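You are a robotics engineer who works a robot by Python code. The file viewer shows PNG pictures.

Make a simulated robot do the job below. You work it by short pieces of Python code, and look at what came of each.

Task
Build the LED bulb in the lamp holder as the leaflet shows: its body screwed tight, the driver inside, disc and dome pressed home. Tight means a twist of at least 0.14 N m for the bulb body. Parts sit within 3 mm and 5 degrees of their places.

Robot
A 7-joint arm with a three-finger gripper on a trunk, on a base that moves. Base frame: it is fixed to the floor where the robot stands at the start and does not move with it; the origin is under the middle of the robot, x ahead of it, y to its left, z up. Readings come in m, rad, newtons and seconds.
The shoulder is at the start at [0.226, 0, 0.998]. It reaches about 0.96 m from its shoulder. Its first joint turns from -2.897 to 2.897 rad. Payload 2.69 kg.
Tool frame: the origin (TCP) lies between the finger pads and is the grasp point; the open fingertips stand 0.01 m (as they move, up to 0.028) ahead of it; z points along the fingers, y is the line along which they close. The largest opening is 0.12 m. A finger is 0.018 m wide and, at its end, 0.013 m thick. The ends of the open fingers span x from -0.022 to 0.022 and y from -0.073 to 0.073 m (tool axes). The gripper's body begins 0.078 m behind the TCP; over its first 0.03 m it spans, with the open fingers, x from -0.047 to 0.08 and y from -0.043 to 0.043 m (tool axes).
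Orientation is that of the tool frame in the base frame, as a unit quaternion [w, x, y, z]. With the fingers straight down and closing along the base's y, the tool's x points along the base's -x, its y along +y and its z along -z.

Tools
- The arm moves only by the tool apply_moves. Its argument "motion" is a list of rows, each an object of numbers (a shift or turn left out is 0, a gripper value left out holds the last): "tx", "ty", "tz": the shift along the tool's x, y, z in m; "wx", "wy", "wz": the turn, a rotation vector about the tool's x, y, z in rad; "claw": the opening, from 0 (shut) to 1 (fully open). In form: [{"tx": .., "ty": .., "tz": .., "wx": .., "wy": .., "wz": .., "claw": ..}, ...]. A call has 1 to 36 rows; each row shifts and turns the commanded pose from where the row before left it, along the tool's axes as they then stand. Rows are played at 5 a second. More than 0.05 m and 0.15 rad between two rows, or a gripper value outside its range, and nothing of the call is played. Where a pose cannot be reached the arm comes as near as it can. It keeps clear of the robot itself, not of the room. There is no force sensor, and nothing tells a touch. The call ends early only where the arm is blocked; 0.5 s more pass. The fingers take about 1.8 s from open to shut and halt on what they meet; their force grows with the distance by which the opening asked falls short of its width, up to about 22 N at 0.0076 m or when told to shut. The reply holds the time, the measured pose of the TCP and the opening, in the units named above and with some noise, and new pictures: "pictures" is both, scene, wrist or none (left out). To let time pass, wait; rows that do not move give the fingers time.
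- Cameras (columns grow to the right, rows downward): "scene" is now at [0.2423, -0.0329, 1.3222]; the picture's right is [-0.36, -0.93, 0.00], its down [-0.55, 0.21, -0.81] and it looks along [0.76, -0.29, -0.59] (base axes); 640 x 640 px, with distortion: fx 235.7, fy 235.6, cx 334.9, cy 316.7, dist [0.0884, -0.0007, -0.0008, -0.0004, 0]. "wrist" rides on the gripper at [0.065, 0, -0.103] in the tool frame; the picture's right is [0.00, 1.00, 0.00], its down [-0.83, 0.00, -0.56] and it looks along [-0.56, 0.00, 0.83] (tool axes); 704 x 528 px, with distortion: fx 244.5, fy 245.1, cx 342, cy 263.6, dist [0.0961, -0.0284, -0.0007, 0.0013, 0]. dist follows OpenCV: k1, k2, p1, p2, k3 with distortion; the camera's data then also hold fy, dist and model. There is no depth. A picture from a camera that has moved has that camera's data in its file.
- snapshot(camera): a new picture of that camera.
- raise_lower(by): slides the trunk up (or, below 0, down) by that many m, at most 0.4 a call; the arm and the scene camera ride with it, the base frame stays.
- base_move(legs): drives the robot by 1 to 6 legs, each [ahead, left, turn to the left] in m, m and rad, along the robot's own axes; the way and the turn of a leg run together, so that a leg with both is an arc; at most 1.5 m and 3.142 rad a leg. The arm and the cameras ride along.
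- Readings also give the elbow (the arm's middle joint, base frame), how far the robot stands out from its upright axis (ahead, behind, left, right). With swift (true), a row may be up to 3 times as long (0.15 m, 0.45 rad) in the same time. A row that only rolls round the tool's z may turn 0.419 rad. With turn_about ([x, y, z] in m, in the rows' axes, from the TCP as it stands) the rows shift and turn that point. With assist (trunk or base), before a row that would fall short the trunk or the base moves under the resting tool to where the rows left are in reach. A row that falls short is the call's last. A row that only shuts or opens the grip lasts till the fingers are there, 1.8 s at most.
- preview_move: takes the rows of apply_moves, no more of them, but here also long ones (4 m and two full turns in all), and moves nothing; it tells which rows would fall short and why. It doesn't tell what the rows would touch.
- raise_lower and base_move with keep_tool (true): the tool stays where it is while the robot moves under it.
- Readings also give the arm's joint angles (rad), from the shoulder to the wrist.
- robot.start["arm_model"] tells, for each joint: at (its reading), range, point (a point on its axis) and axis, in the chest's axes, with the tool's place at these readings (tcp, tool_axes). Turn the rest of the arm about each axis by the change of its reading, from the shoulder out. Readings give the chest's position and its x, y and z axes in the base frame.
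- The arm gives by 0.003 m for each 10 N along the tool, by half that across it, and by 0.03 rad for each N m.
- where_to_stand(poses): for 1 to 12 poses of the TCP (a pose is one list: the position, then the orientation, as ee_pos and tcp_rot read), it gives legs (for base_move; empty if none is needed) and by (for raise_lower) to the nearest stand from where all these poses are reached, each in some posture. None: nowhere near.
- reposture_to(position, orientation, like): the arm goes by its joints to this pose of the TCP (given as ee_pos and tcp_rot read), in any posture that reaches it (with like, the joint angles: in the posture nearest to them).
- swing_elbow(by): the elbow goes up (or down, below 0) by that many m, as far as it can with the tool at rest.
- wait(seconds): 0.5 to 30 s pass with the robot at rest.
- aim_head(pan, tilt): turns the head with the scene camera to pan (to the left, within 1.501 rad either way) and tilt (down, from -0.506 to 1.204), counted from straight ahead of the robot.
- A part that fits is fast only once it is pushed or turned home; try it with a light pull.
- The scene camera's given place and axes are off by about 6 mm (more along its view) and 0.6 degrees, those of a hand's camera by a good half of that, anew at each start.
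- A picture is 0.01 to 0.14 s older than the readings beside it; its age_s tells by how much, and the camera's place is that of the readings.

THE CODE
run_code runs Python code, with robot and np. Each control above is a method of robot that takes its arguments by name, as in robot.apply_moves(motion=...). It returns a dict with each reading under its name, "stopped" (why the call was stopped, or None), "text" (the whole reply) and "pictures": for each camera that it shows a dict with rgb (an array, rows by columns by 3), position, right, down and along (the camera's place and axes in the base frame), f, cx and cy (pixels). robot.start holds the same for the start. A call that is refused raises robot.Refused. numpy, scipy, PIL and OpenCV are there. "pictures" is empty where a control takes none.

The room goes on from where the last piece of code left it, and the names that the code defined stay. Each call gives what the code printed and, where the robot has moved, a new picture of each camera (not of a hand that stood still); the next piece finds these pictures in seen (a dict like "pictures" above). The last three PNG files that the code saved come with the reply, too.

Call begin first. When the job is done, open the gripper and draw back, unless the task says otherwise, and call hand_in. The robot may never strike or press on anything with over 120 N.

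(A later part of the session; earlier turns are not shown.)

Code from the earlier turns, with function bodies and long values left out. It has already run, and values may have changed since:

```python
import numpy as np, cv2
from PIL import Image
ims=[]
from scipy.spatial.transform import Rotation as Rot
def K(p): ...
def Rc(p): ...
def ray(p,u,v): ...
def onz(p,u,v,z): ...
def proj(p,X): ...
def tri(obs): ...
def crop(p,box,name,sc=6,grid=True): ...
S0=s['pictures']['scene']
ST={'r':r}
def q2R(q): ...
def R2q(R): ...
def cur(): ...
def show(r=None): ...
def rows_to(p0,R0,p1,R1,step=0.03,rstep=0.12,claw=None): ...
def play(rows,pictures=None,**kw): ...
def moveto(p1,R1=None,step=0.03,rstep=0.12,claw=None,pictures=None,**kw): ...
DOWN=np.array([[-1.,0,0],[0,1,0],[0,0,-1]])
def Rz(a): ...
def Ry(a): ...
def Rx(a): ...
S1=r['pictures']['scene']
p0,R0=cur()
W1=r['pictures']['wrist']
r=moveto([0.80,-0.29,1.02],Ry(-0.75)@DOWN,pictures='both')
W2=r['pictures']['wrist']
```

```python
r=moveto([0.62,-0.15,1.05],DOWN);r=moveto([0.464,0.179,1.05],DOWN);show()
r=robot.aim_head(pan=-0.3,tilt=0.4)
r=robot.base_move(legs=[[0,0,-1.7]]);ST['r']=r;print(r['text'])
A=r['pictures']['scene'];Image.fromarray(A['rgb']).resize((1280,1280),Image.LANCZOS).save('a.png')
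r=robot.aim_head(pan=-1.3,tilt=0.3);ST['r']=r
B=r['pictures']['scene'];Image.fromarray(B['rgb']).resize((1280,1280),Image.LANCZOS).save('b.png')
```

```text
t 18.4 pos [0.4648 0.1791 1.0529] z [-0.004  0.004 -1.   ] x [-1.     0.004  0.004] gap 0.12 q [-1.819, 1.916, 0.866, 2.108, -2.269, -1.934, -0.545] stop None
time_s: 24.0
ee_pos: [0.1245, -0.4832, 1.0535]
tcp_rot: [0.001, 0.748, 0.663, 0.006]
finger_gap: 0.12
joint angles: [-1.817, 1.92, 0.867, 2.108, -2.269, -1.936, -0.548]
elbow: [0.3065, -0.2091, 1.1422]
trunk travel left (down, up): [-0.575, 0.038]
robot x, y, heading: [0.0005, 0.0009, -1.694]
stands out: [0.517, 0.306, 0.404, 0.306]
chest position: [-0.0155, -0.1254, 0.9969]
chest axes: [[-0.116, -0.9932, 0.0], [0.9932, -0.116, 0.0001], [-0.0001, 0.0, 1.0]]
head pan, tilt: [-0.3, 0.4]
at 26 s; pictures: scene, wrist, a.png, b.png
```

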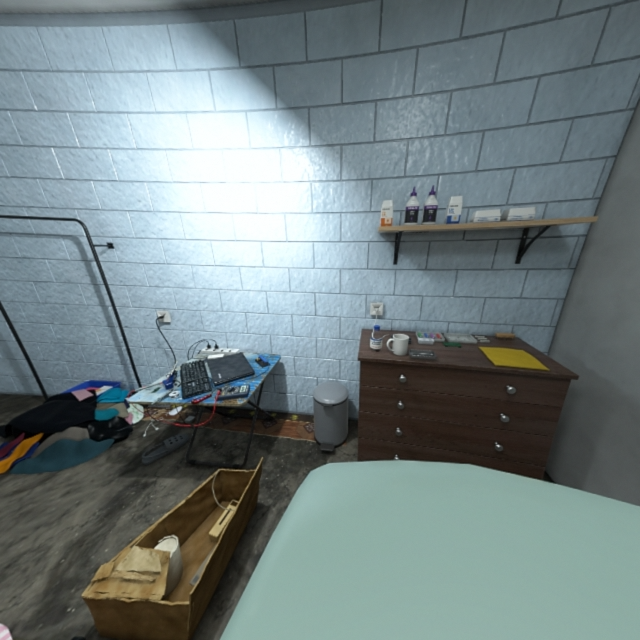

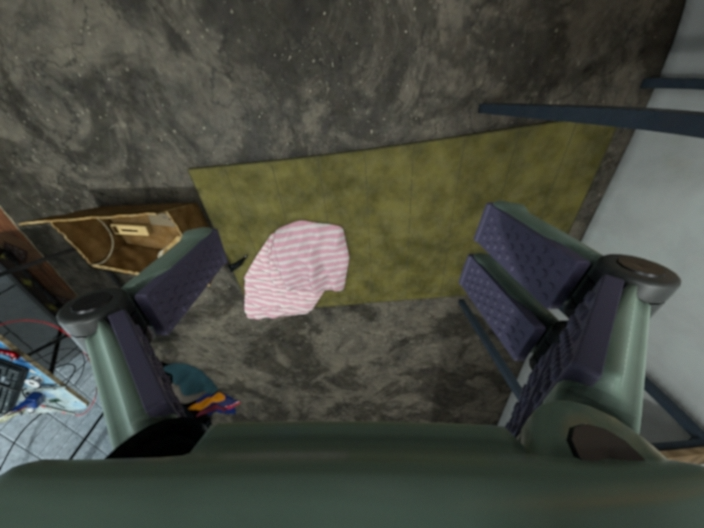

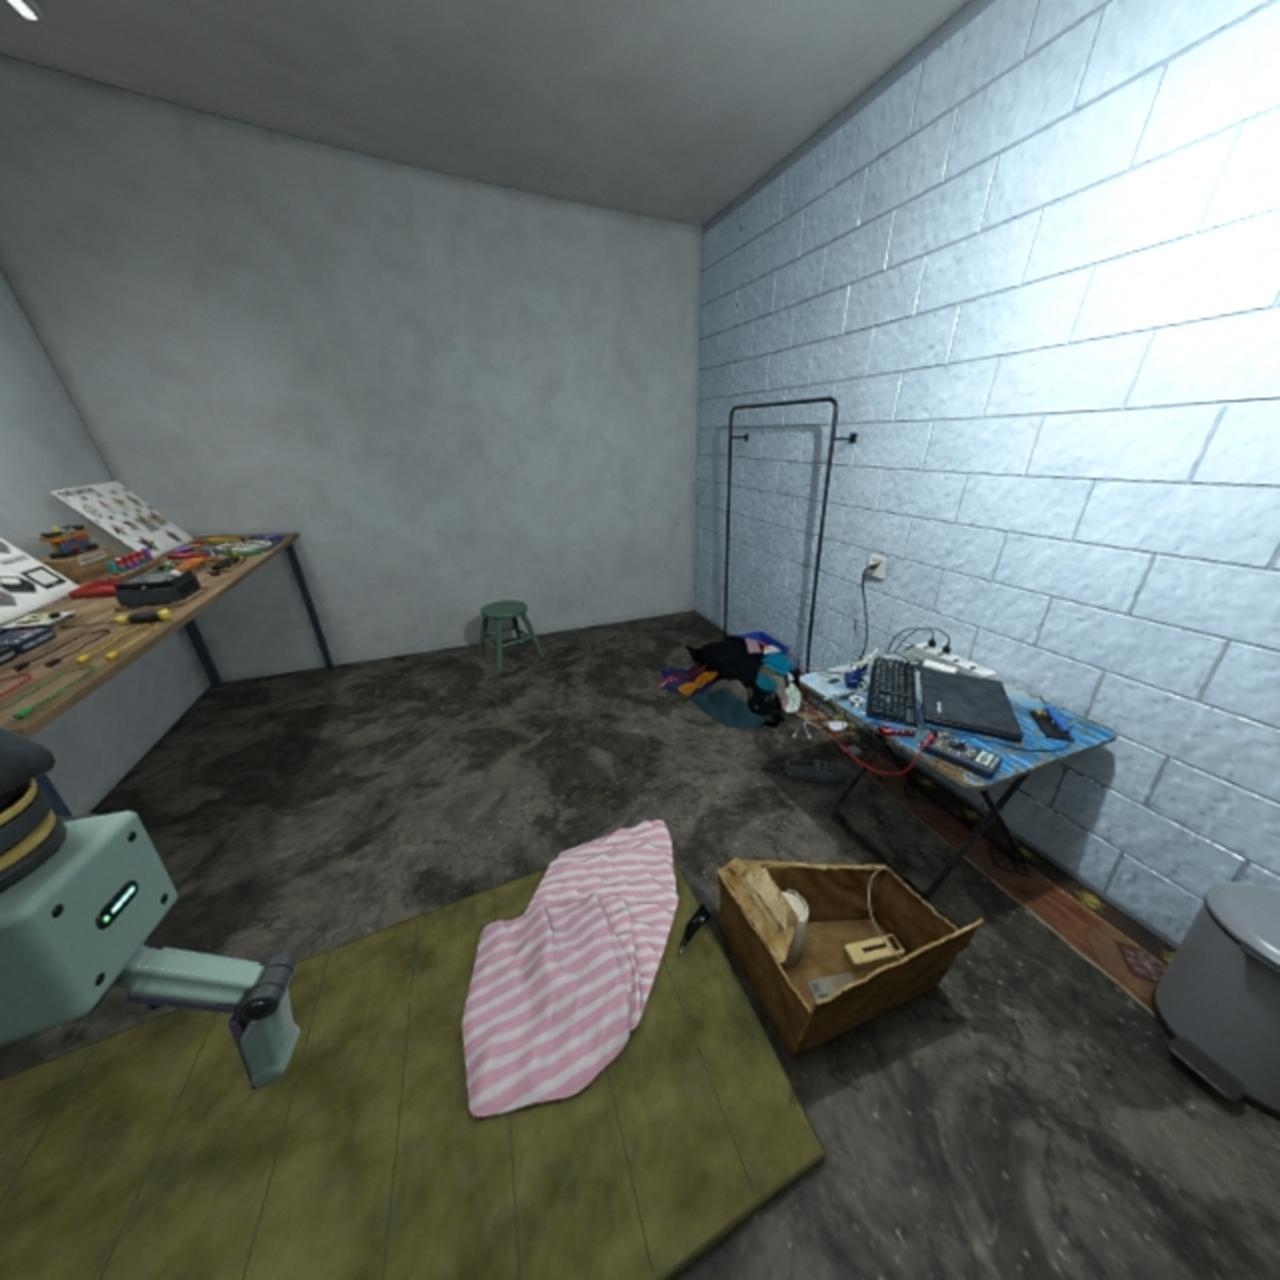

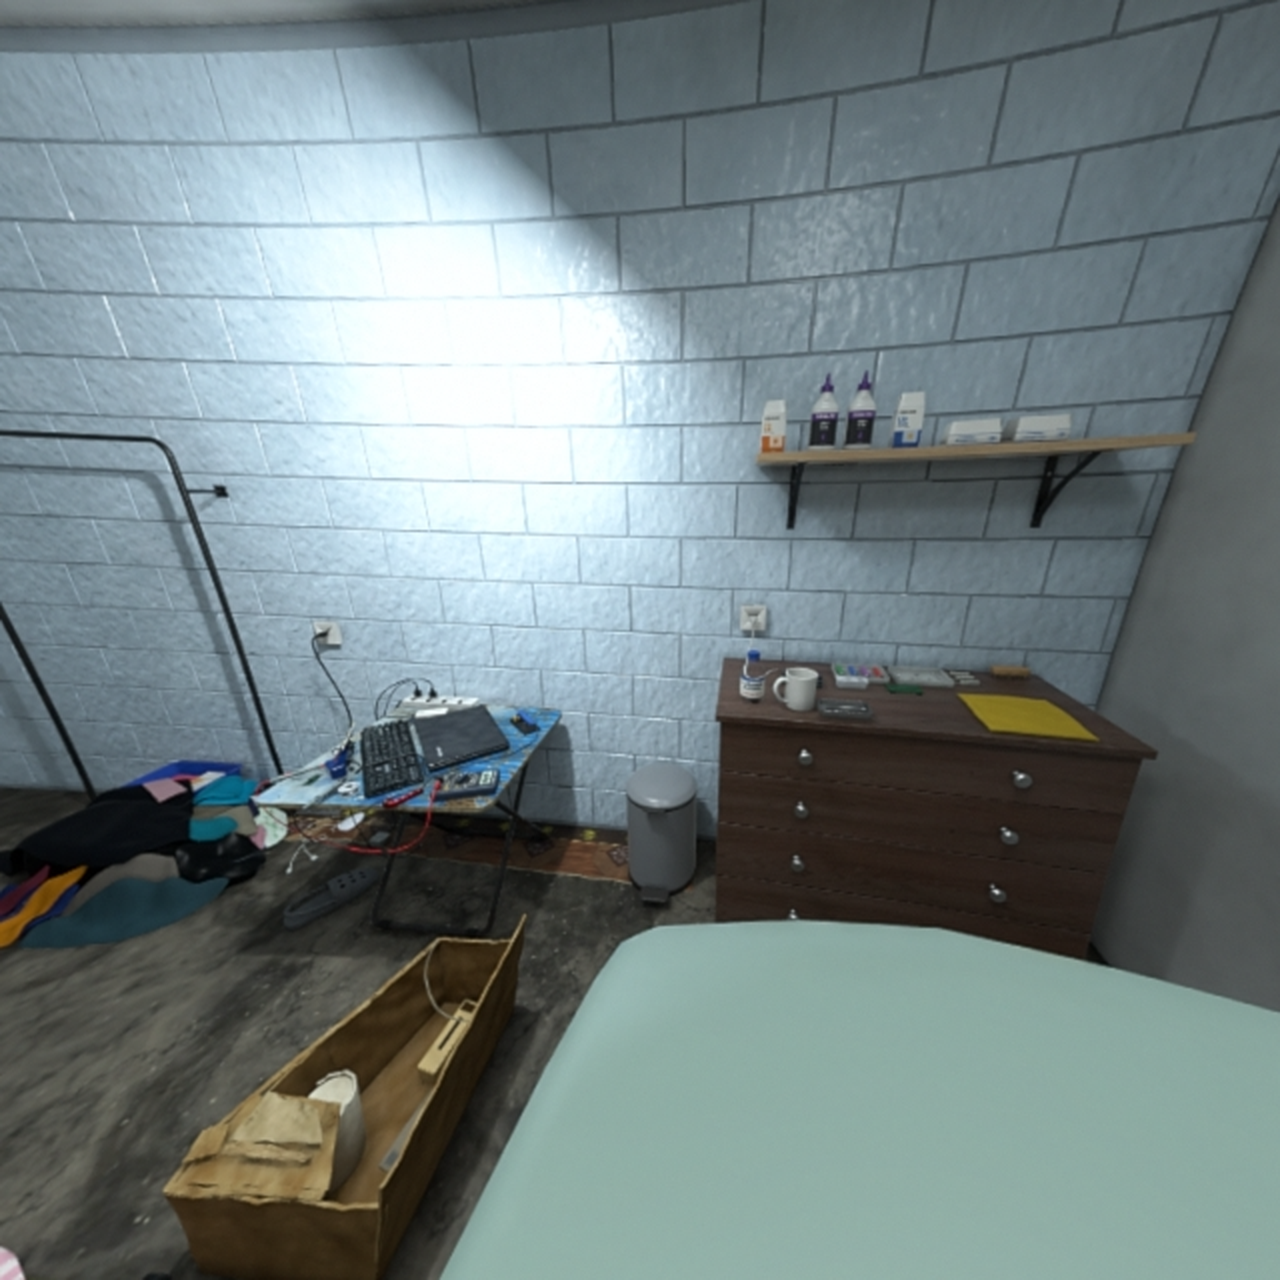

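```python
crop(B,(350,300,600,400),'a.png',6)
crop(A,(0,230,170,380),'b.png',8)
crop(A,(390,300,570,410),'c.png',7)
r=robot.aim_head(pan=0,tilt=0.6)
r=robot.base_move(legs=[[0,0,1.694]]);ST['r']=r;print(r['text'])
```

```text
time_s: 32.0
ee_pos: [0.4637, 0.1834, 1.0514]
tcp_rot: [-0.003, -0.002, 1.0, 0.003]
finger_gap: 0.12
joint angles: [-1.817, 1.918, 0.867, 2.108, -2.269, -1.936, -0.548]
elbow: [0.1683, 0.3266, 1.1451]
trunk travel left (down, up): [-0.575, 0.038]
robot x, y, heading: [-0.0011, 0.0002, 0.006]
stands out: [0.516, 0.306, 0.405, 0.306]
chest position: [0.1259, 0.0016, 0.9983]
chest axes: [[1.0, 0.0061, 0.0001], [-0.0061, 1.0, -0.0002], [-0.0001, 0.0002, 1.0]]
head pan, tilt: [-0.002, 0.6]
at 32 s; pictures: scene, wrist, a.png, b.png, c.png
```

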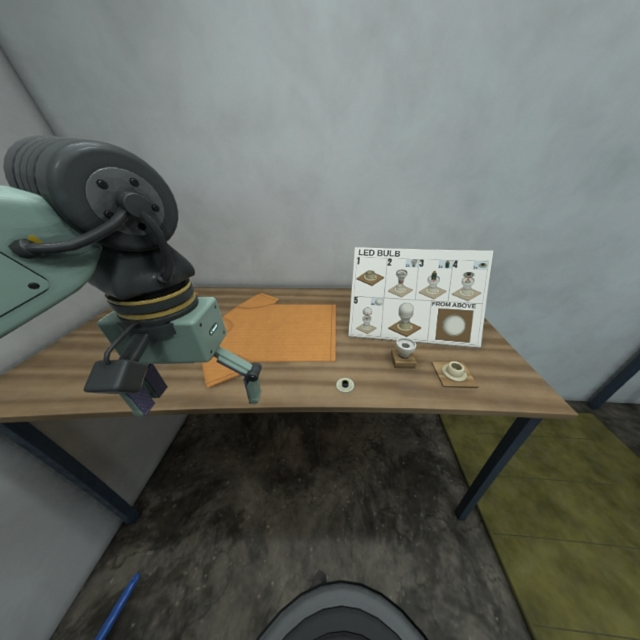

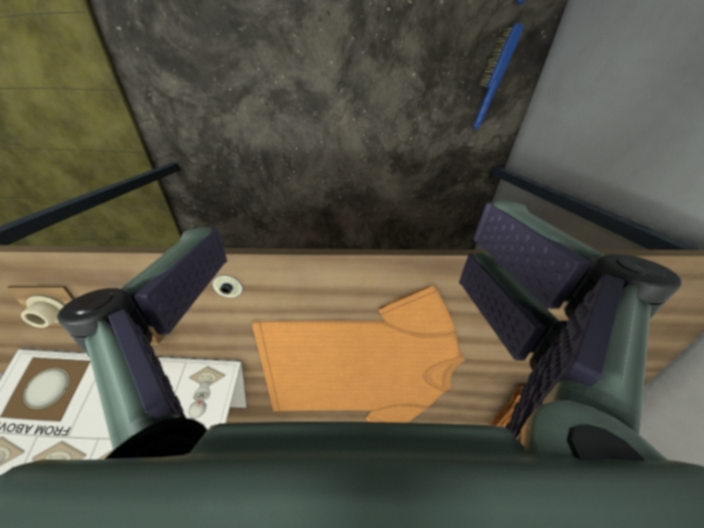

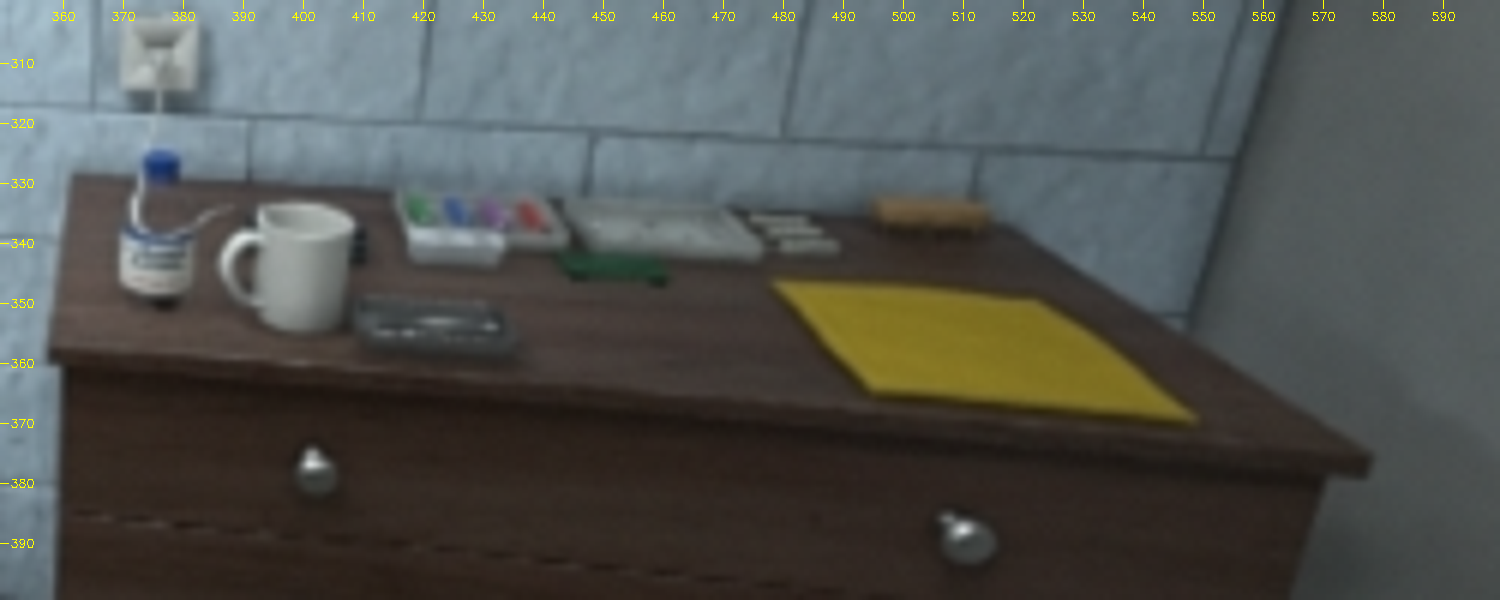

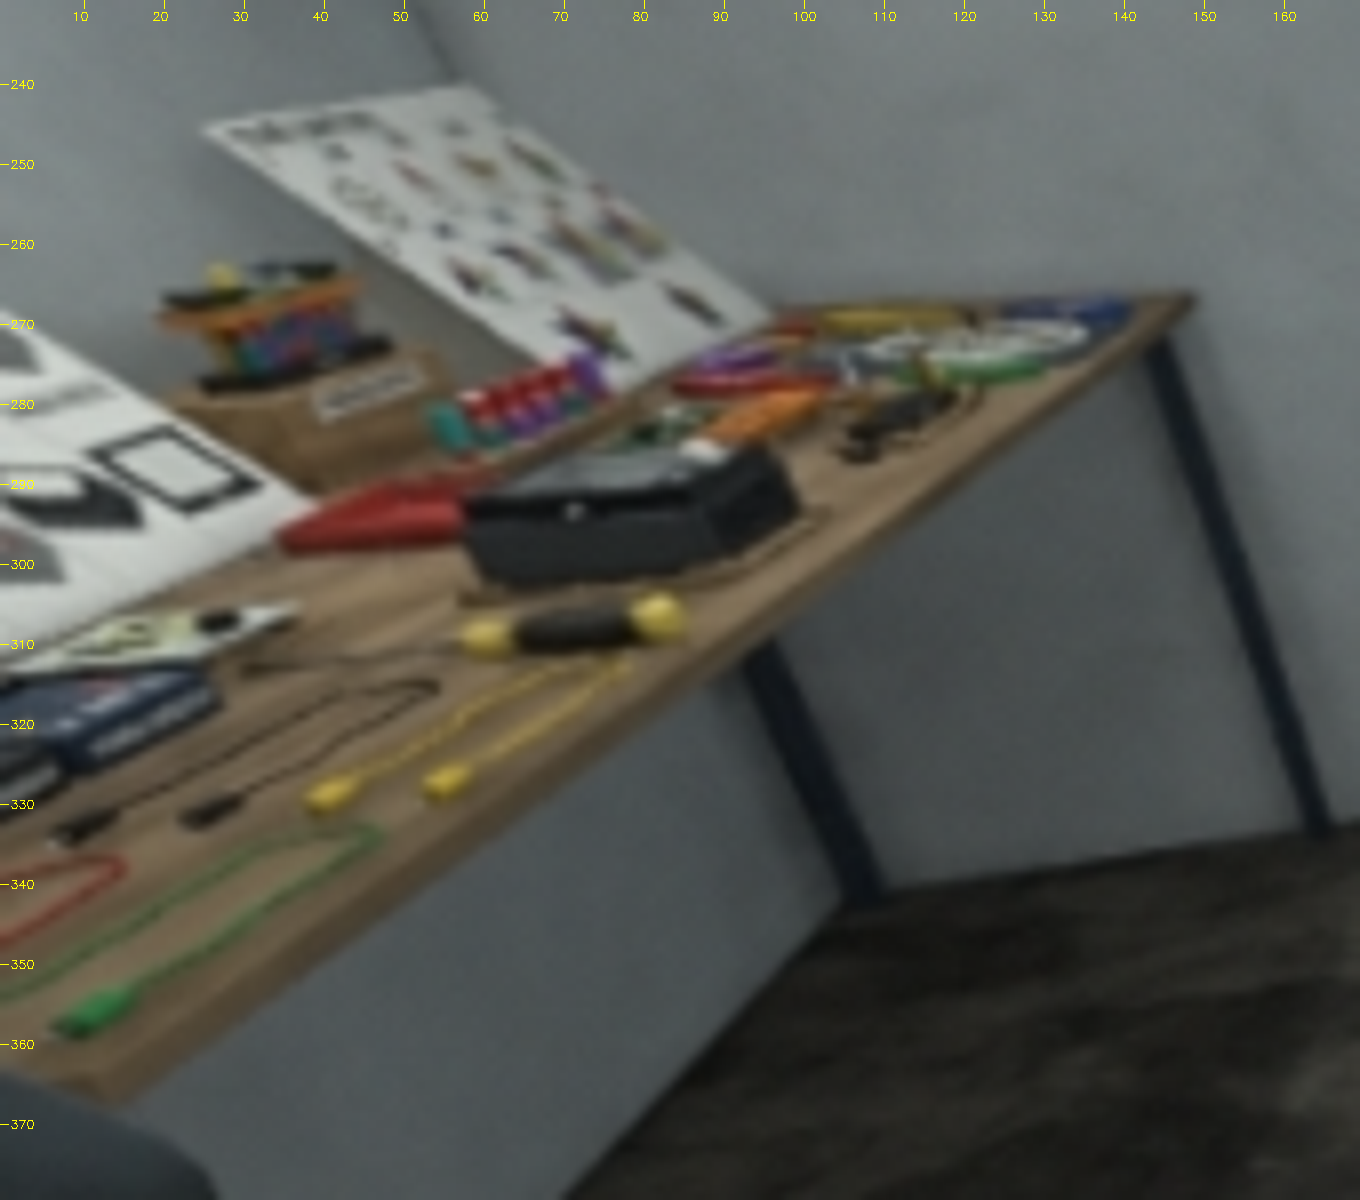

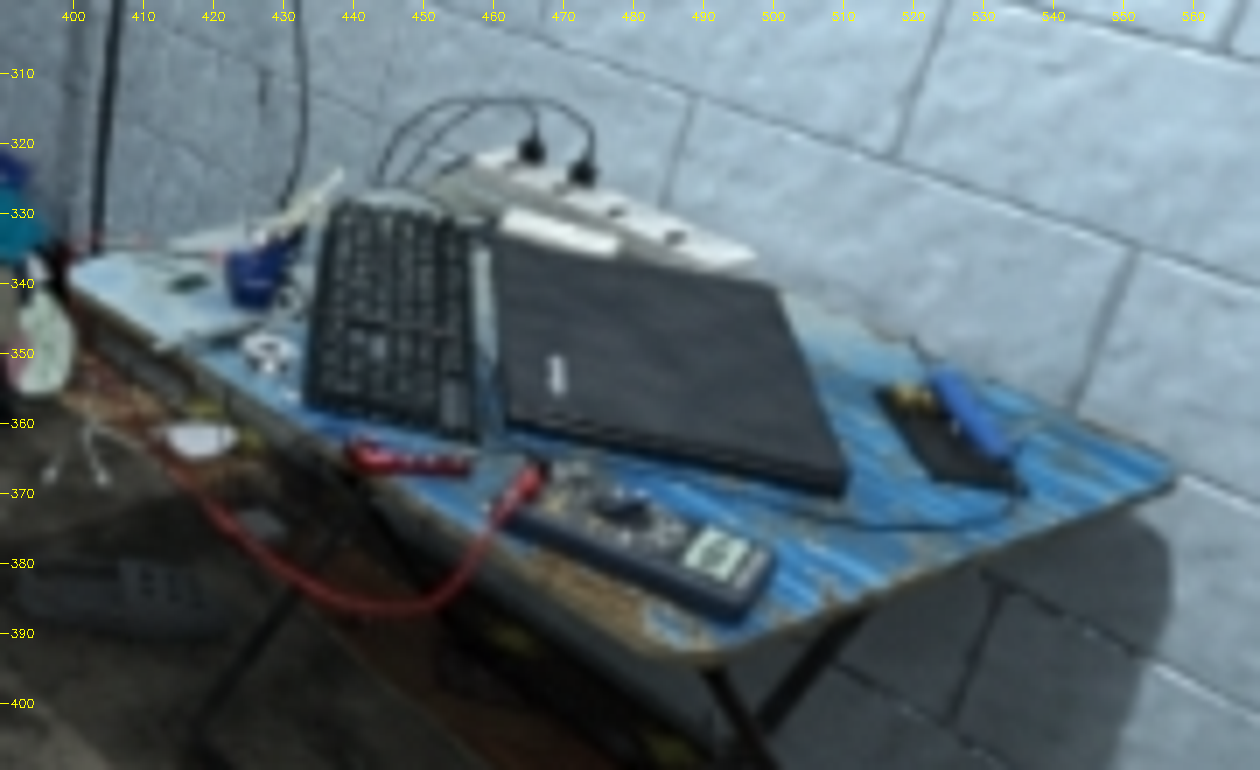

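```python
S2=r['pictures']['scene']
print(onz(S2,340,289,0.795),onz(S2,140,286,0.795),onz(S2,575,414,0.795))
p0,R0=cur()
Rt=Rz(-1.2)@Ry(-0.3)@DOWN
rows=rows_to(p0,R0,np.array([0.98,0.14,1.02]),Rt)
print(len(rows),robot.preview_move(motion=rows)['text'])
```

```text
[ 1.25864014 -0.01829078  0.795     ] [1.26746248 0.90070784 0.795     ] [ 0.61996284 -0.5612809   0.795     ]
18 would fall short: row 16, 17, 18 (row 16: the arm is stretched; short by 0.023 m and 0.052 rad; no clear posture reaches the last pose from here; it does with the base 0.2 m ahead and 0.0 to the left; with assist the robot looks for a place from which the rows are in reach)
at 32 s; pictures: scene, wrist
```

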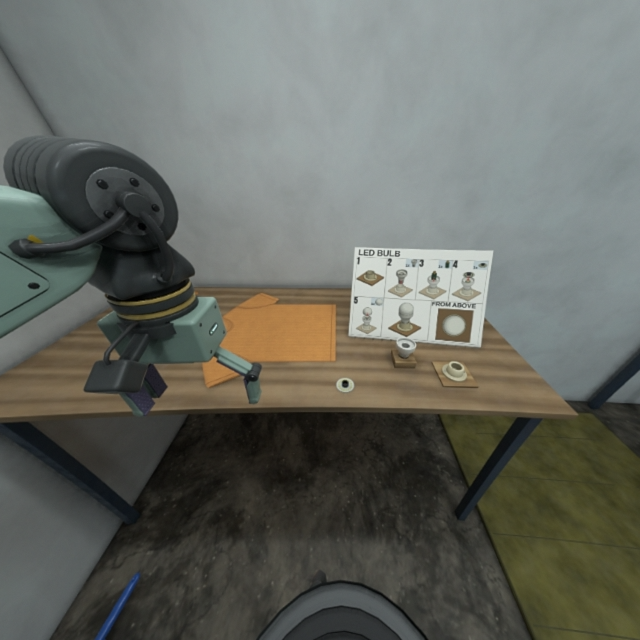

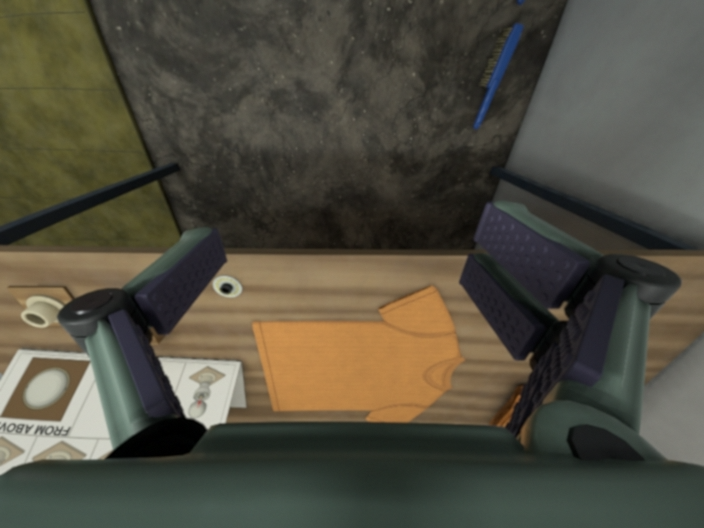

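```python
r=robot.base_move(legs=[[0.18,0,0]]);ST['r']=r;print(r['text'])
p0,R0=cur()
rows=rows_to(p0,R0,np.array([1.03,0.14,1.02]),Rt)
t=robot.preview_move(motion=rows)['text'];print(t)
if 'every row' in t:
    r=play(rows,'both');show()
    W3=r['pictures']['wrist']
    Image.fromarray(W3['rgb'][::-1,::-1]).resize((1408,1056),Image.LANCZOS).save('a.png')
```

```text
time_s: 33.8
ee_pos: [0.6423, 0.1821, 1.0534]
tcp_rot: [-0.004, -0.001, 1.0, 0.004]
finger_gap: 0.12
joint angles: [-1.817, 1.918, 0.867, 2.108, -2.269, -1.936, -0.548]
elbow: [0.3472, 0.3288, 1.1397]
trunk travel left (down, up): [-0.575, 0.038]
robot x, y, heading: [0.1794, 0.0017, 0.001]
stands out: [0.517, 0.306, 0.405, 0.306]
chest position: [0.3046, 0.002, 0.9983]
chest axes: [[1.0, 0.0055, -0.0002], [-0.0055, 1.0, 0.0], [0.0002, 0.0, 1.0]]
head pan, tilt: [-0.002, 0.6]
every row is in reach
t 37.1 pos [1.0296 0.1399 1.0208] z [ 0.101 -0.28  -0.955] x [-0.347  0.889 -0.297] gap 0.12 q [-0.768, 1.822, 1.237, 0.881, -1.834, -1.829, 0.962] stop None
at 37 s; pictures: scene, wrist, a.png
```

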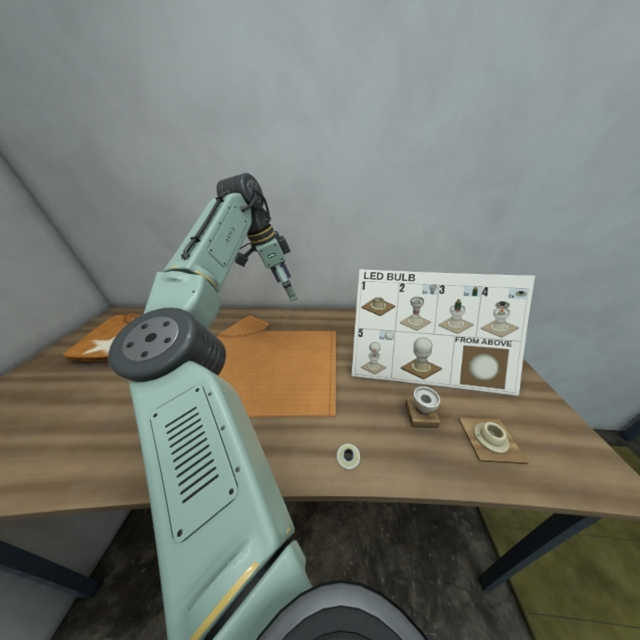

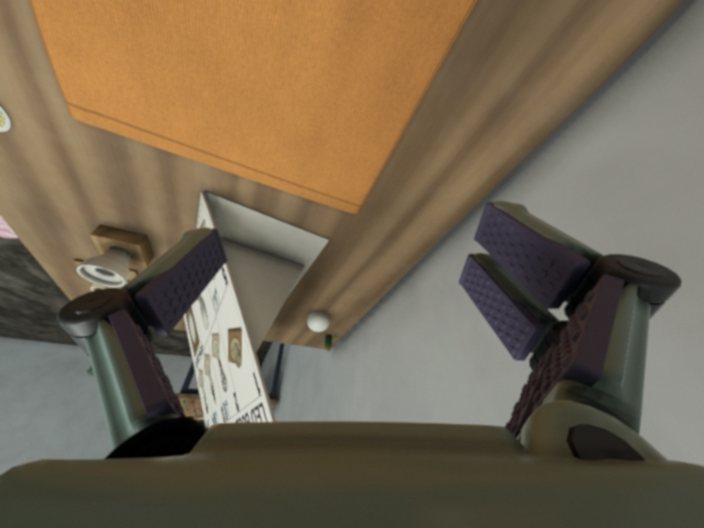

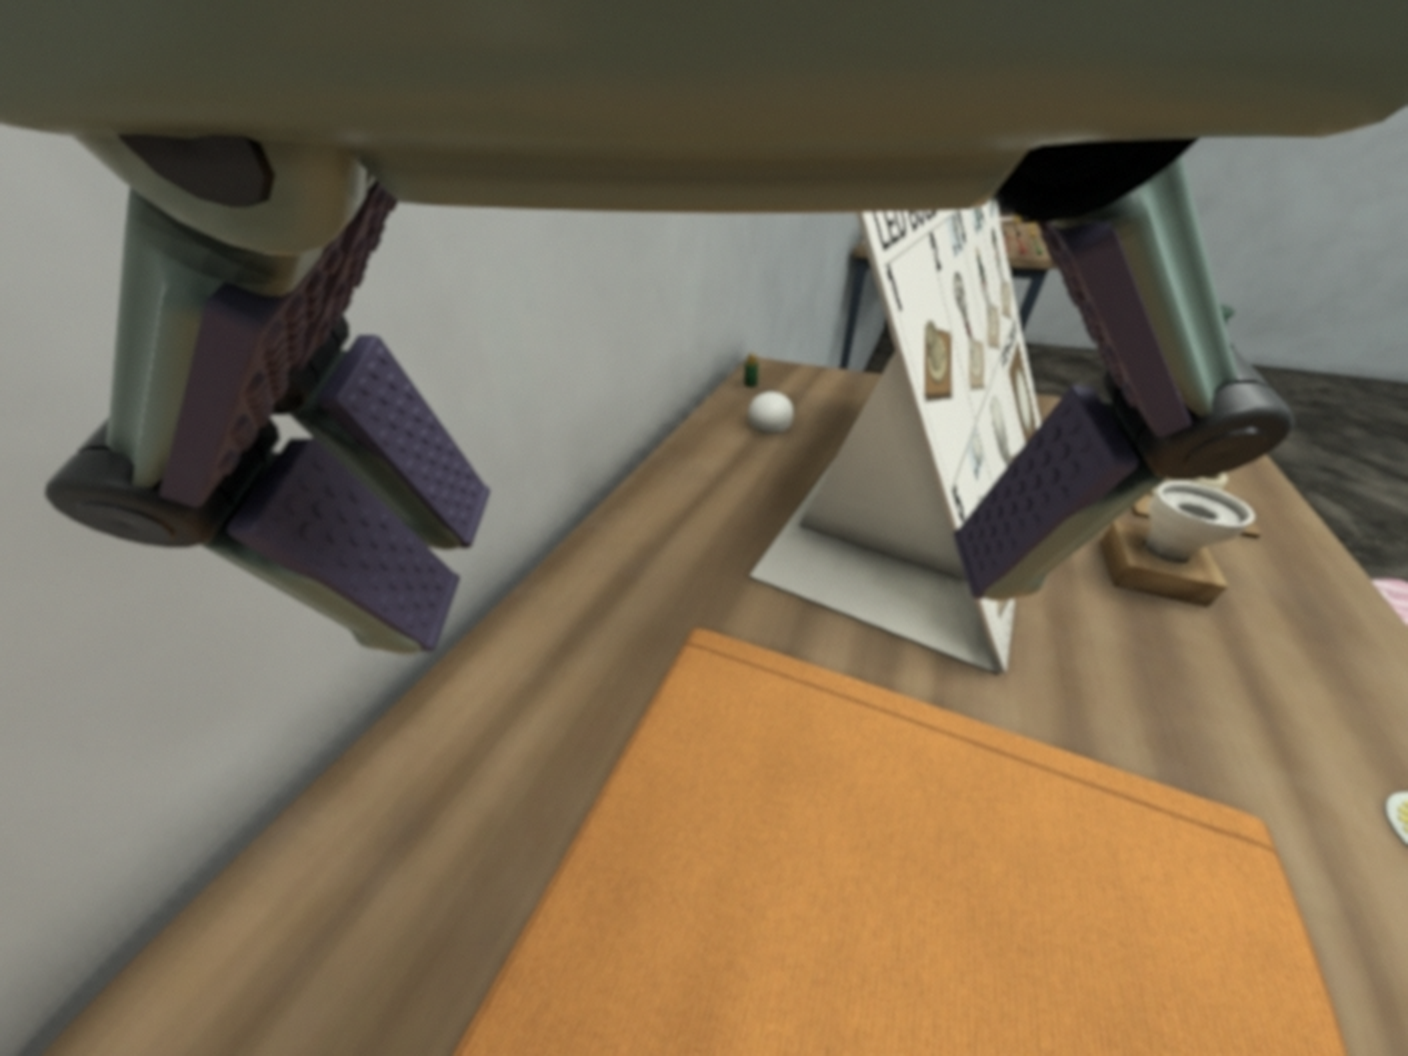

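```python
S3=r['pictures']['scene']
crop(W3,(270,280,370,370),'a.png',10)
zt=0.795
print('dome',onz(W3,318,321,zt+0.02),'driver',onz(W3,328,335,zt),'corner',onz(W3,329,350,zt))
print('leaflet foot',onz(W3,328,240,zt),onz(W3,203,192,zt))
print('back edge',onz(W3,400,288,zt),onz(W3,690,2,zt))
print('leaf top', tri([(S0,253,242),(S3,358.5,269),(W1,443,406)]), tri([(S0,378,233),(S3,535,275),(W2,177,337)]))
print('leaf bottom', tri([(S3,351,376),(W1,456,215),(W3,203,192),(S1,347.5,337)]), tri([(S3,519.5,395.5),(W1,165,187),(S1,480,347)]))
print('board', tri([(S3,527,462.5),(W1,149,37),(S1,478,386)]))
```

```text
dome [ 1.14969809 -0.34225112  0.815     ] driver [ 1.21684525 -0.46183061  0.795     ] corner [ 1.26079212 -0.57985281  0.795     ]
leaflet foot [ 1.08344952 -0.07041643  0.795     ] [ 0.88750267 -0.04590011  0.795     ]
back edge [ 1.2818933  -0.15512012  0.795     ] [1.27246298 0.3047346  0.795     ]
leaf top (array([ 1.02766006, -0.05835501,  1.07132992]), [array([-0.2,  0.5]), array([-0.2,  0.1]), array([-0.8,  1.2])]) (array([ 0.9842106 , -0.47817417,  1.06897752]), [array([0.1, 0.2]), array([-0.4, -0.2]), array([-0.4,  0.4])])
leaf bottom (array([ 0.88855893, -0.03999751,  0.80341568]), [array([-0.6,  0.7]), array([-3.3, -0.2]), array([-1.6,  0.5]), array([-0.9, -0.7])]) (array([ 0.84046537, -0.46591802,  0.80035247]), [array([-0.8,  0. ]), array([-2.1,  0.4]), array([-0.3,  0.1])])
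board (array([ 0.67275366, -0.36854353,  0.81519116]), [array([0.9, 1.5]), array([-3.7,  2.7]), array([-1.7, -0.1])])
at 37 s; pictures: a.png
```

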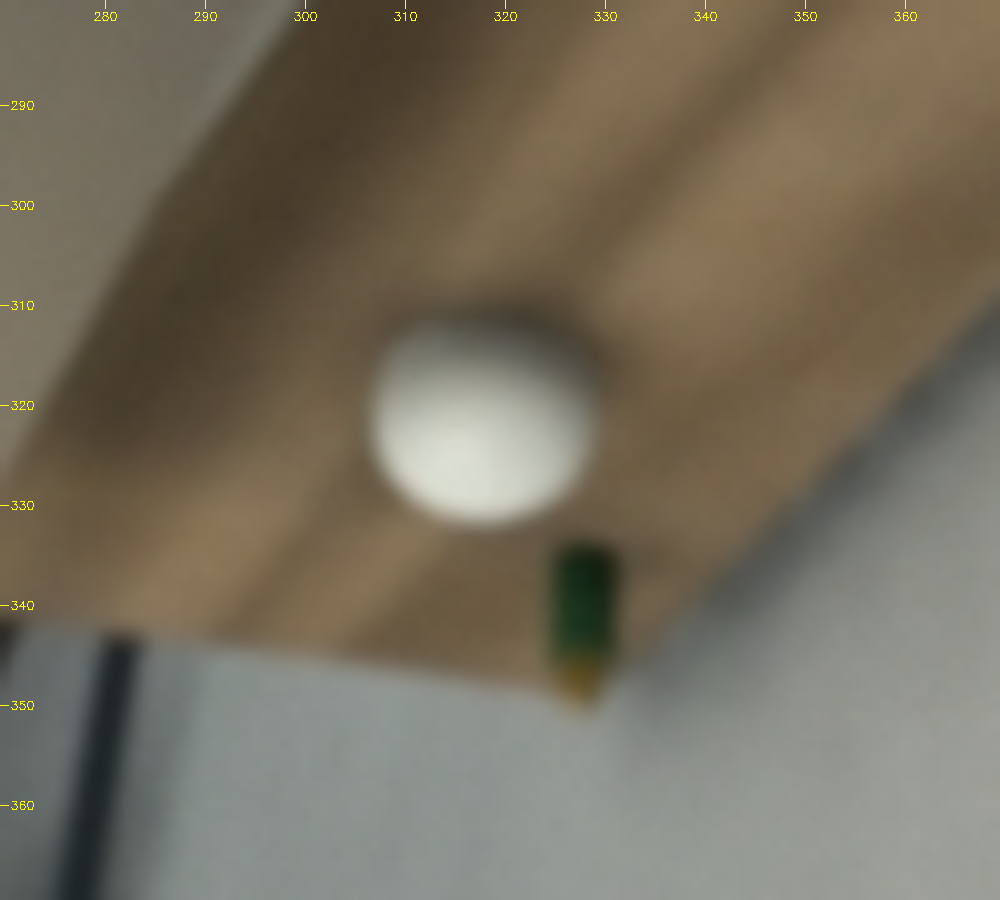

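```python
r=moveto([0.70,0.10,1.03],DOWN);show()
r=moveto([0.72,-0.33,0.95],DOWN,pictures='both');show()
CAL=[]
def cap(lst=None,n=1):
    r=robot.snapshot(camera='wrist');p=r['pictures']['wrist']
    if 'ee_pos' in r: p['ee']=np.array(r['ee_pos']);p['q']=r['tcp_rot']
    if lst is not None: lst.append(p)
    return p
for i in range(4):
    r=robot.snapshot(camera='wrist');p=r['pictures']['wrist'];print(r.get('ee_pos'),r.get('tcp_rot'),p['position'],p['along'],p['right'])
print(r['text'])
```

```text
t 39.9 pos [0.7003 0.099  1.0268] z [ 0.014  0.008 -1.   ] x [-1.    -0.004 -0.014] gap 0.12 q [-1.548, 1.965, 0.951, 2.14, -2.239, -1.813, -0.803] stop None
t 43.2 pos [ 0.7179 -0.3285  0.9528] z [-0.01  0.   -1.  ] x [-1.     0.006  0.01 ] gap 0.12 q [-0.173, 1.925, 1.339, 1.831, -1.984, -1.689, -1.714] stop None
None None [ 0.653  -0.3285  1.0558] [ 5.492e-01 -8.000e-04 -8.358e-01] [ 1.2e-03  1.0e+00 -2.0e-04]
None None [ 0.653  -0.3285  1.0558] [ 5.492e-01 -8.000e-04 -8.358e-01] [ 1.2e-03  1.0e+00 -2.0e-04]
None None [ 0.653  -0.3285  1.0558] [ 5.492e-01 -8.000e-04 -8.358e-01] [ 1.2e-03  1.0e+00 -2.0e-04]
None None [ 0.653  -0.3285  1.0558] [ 5.492e-01 -8.000e-04 -8.358e-01] [ 1.2e-03  1.0e+00 -2.0e-04]
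taken
at 43 s; pictures: scene, wrist
```

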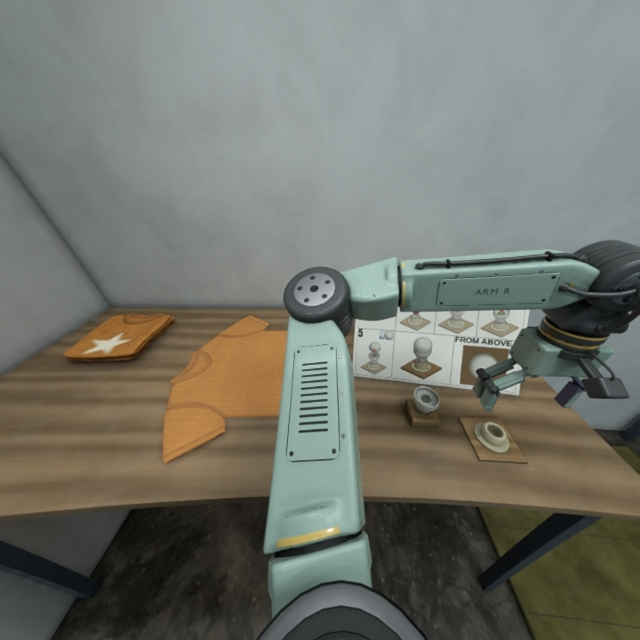

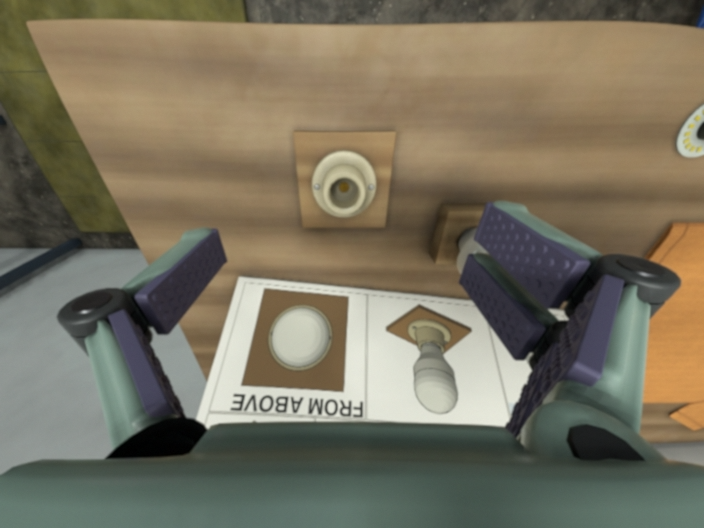

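```python
for i in range(6):
    r=robot.wait(seconds=0.5);p=robot.snapshot(camera='wrist')['pictures']['wrist']
    print(r['ee_pos'],r['tcp_rot'],r['joint angles'],r['chest position'],r['robot x, y, heading'],p['position'],p['along'],p['right'])
for i in range(4):
    r=robot.apply_moves(motion=[{}],pictures='wrist');p=r['pictures']['wrist']
    print(r['ee_pos'],r['tcp_rot'],r['joint angles'],r['chest position'],r['robot x, y, heading'],p['position'],p['along'],p['right'])
ST['r']=r
```

```text
[0.718, -0.3282, 0.9531] [-0.003, 0.002, 1.0, -0.003] [-0.176, 1.925, 1.337, 1.834, -1.981, -1.686, -1.714] [0.3048, 0.0018, 0.9974] [0.1788, 0.0008, 0.007] [ 0.6534 -0.3269  1.0553] [ 0.5504 -0.0056 -0.8349] [ 0.0018  1.     -0.0056]
[0.7181, -0.3281, 0.9531] [-0.003, 0.002, 1.0, -0.003] [-0.176, 1.925, 1.337, 1.834, -1.981, -1.686, -1.714] [0.3048, 0.0018, 0.9974] [0.1788, 0.0008, 0.007] [ 0.6535 -0.3268  1.0553] [ 0.5504 -0.0056 -0.8349] [ 0.0018  1.     -0.0056]
[0.7181, -0.3281, 0.9531] [-0.003, 0.002, 1.0, -0.003] [-0.176, 1.925, 1.337, 1.834, -1.981, -1.686, -1.714] [0.3048, 0.0018, 0.9974] [0.1788, 0.0008, 0.007] [ 0.6535 -0.3268  1.0553] [ 0.5504 -0.0055 -0.8349] [ 0.0017  1.     -0.0055]
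[0.7181, -0.3281, 0.9531] [-0.003, 0.002, 1.0, -0.003] [-0.176, 1.925, 1.337, 1.834, -1.981, -1.686, -1.714] [0.3048, 0.0018, 0.9974] [0.1788, 0.0008, 0.007] [ 0.6535 -0.3268  1.0553] [ 0.5504 -0.0055 -0.8349] [ 0.0017  1.     -0.0056]
[0.7181, -0.3281, 0.9531] [-0.003, 0.002, 1.0, -0.003] [-0.176, 1.925, 1.337, 1.834, -1.981, -1.686, -1.714] [0.3048, 0.0018, 0.9974] [0.1788, 0.0008, 0.007] [ 0.6535 -0.3268  1.0553] [ 0.5504 -0.0055 -0.8349] [ 0.0017  1.     -0.0055]
[0.7181, -0.3281, 0.9531] [-0.003, 0.002, 1.0, -0.003] [-0.176, 1.925, 1.337, 1.834, -1.981, -1.686, -1.714] [0.3048, 0.0018, 0.9974] [0.1788, 0.0008, 0.007] [ 0.6535 -0.3268  1.0553] [ 0.5504 -0.0055 -0.8349] [ 0.0017  1.     -0.0055]
[0.7181, -0.3281, 0.9531] [-0.003, 0.002, 1.0, -0.003] [-0.176, 1.925, 1.337, 1.834, -1.981, -1.686, -1.714] [0.3048, 0.0018, 0.9974] [0.1788, 0.0008, 0.007] [ 0.6535 -0.3268  1.0553] [ 0.5504 -0.0055 -0.8349] [ 0.0017  1.     -0.0055]
[0.7181, -0.3281, 0.9531] [-0.003, 0.002, 1.0, -0.003] [-0.176, 1.925, 1.337, 1.834, -1.981, -1.686, -1.714] [0.3048, 0.0018, 0.9974] [0.1788, 0.0008, 0.007] [ 0.6535 -0.3268  1.0553] [ 0.5504 -0.0056 -0.8349] [ 0.0018  1.     -0.0056]
[0.7181, -0.3281, 0.9531] [-0.003, 0.002, 1.0, -0.003] [-0.176, 1.925, 1.337, 1.834, -1.981, -1.686, -1.714] [0.3048, 0.0018, 0.9974] [0.1788, 0.0008, 0.007] [ 0.6535 -0.3268  1.0553] [ 0.5504 -0.0055 -0.8349] [ 0.0017  1.     -0.0055]
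[0.7181, -0.3281, 0.9531] [-0.003, 0.002, 1.0, -0.003] [-0.176, 1.925, 1.337, 1.834, -1.981, -1.686, -1.714] [0.3048, 0.0018, 0.9974] [0.1788, 0.0008, 0.007] [ 0.6535 -0.3268  1.0553] [ 0.5504 -0.0055 -0.8349] [ 0.0017  1.     -0.0055]
at 47 s; pictures: scene, wrist
```

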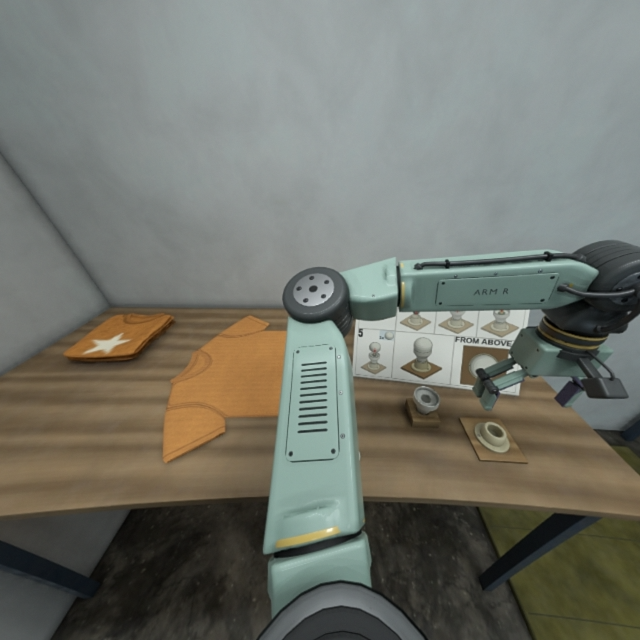

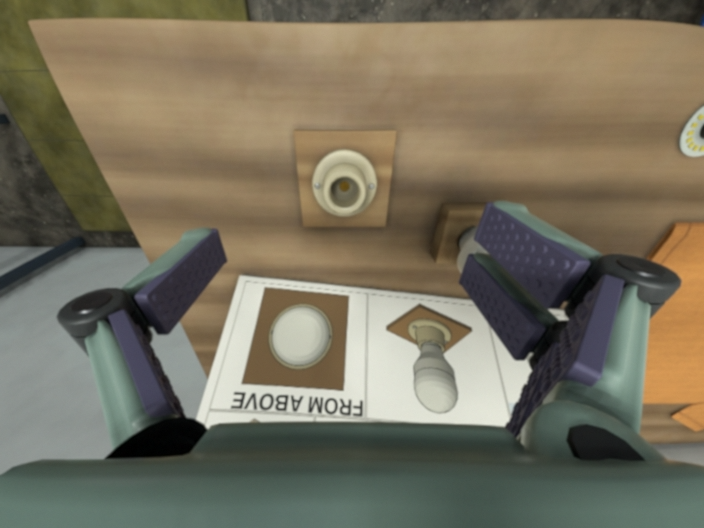

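```python
def cap(lst=None,both=False):
    r=robot.apply_moves(motion=[{}],pictures='both' if both else 'wrist');ST['r']=r
    p=r['pictures']['wrist'];p['ee']=np.array(r['ee_pos']);p['R']=q2R(r['tcp_rot']);p['q']=r['joint angles'];p['gap']=r['finger_gap']
    if both: p['scene']=r['pictures']['scene']
    if lst is not None: lst.append(p)
    return p
cap(CAL)
poses=[([0.74,-0.27,0.95],Rz(0.7)@DOWN),([0.73,-0.27,0.96],Rz(-0.7)@DOWN),([0.74,-0.28,0.96],Rz(-1.5)@DOWN),([0.74,-0.27,0.96],Rz(-2.3)@DOWN),([0.75,-0.27,0.96],Rz(-3.1)@DOWN)]
for P,R in poses:
    p0,R0=cur();rows=rows_to(p0,R0,np.array(P),R)
    t=robot.preview_move(motion=rows)['text']
    if 'every row' not in t: print(t);break
    play(rows);p=cap(CAL);show()
def sheet(L,name,cols=3):
    ims=[p['rgb'] for p in L]
    while len(ims)%cols: ims.append(np.zeros_like(ims[0]))
    Image.fromarray(np.vstack([np.hstack(ims[i:i+cols]) for i in range(0,len(ims),cols)])).save(name)
sheet(CAL,'a.png',2)
```

```text
t 49.6 pos [ 0.7401 -0.2709  0.95  ] z [-0.001  0.004 -1.   ] x [-0.763 -0.646 -0.001] gap 0.12 q [-0.354, 1.95, 1.328, 1.915, -2.012, -1.662, -2.323] stop None
t 52.8 pos [ 0.7297 -0.2703  0.958 ] z [ 0.001 -0.003 -1.   ] x [-0.763  0.646 -0.003] gap 0.12 q [-0.318, 1.831, 1.216, 1.932, -1.946, -1.794, -0.995] stop None
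t 55.0 pos [ 0.7407 -0.2789  0.9612] z [ 0.003  0.    -1.   ] x [-0.069  0.998 -0.   ] gap 0.12 q [-0.29, 1.84, 1.23, 1.883, -1.936, -1.796, -0.171] stop None
t 57.0 pos [ 0.7384 -0.27    0.9585] z [-0.001 -0.003 -1.   ] x [ 0.666  0.746 -0.003] gap 0.12 q [-0.319, 1.836, 1.234, 1.909, -1.941, -1.784, 0.628] stop None
t 59.3 pos [ 0.7519 -0.2708  0.9611] z [-0.004  0.002 -1.   ] x [ 0.999  0.04  -0.004] gap 0.12 q [-0.319, 1.854, 1.25, 1.868, -1.946, -1.782, 1.473] stop None
at 59 s; pictures: scene, wrist, a.png
```

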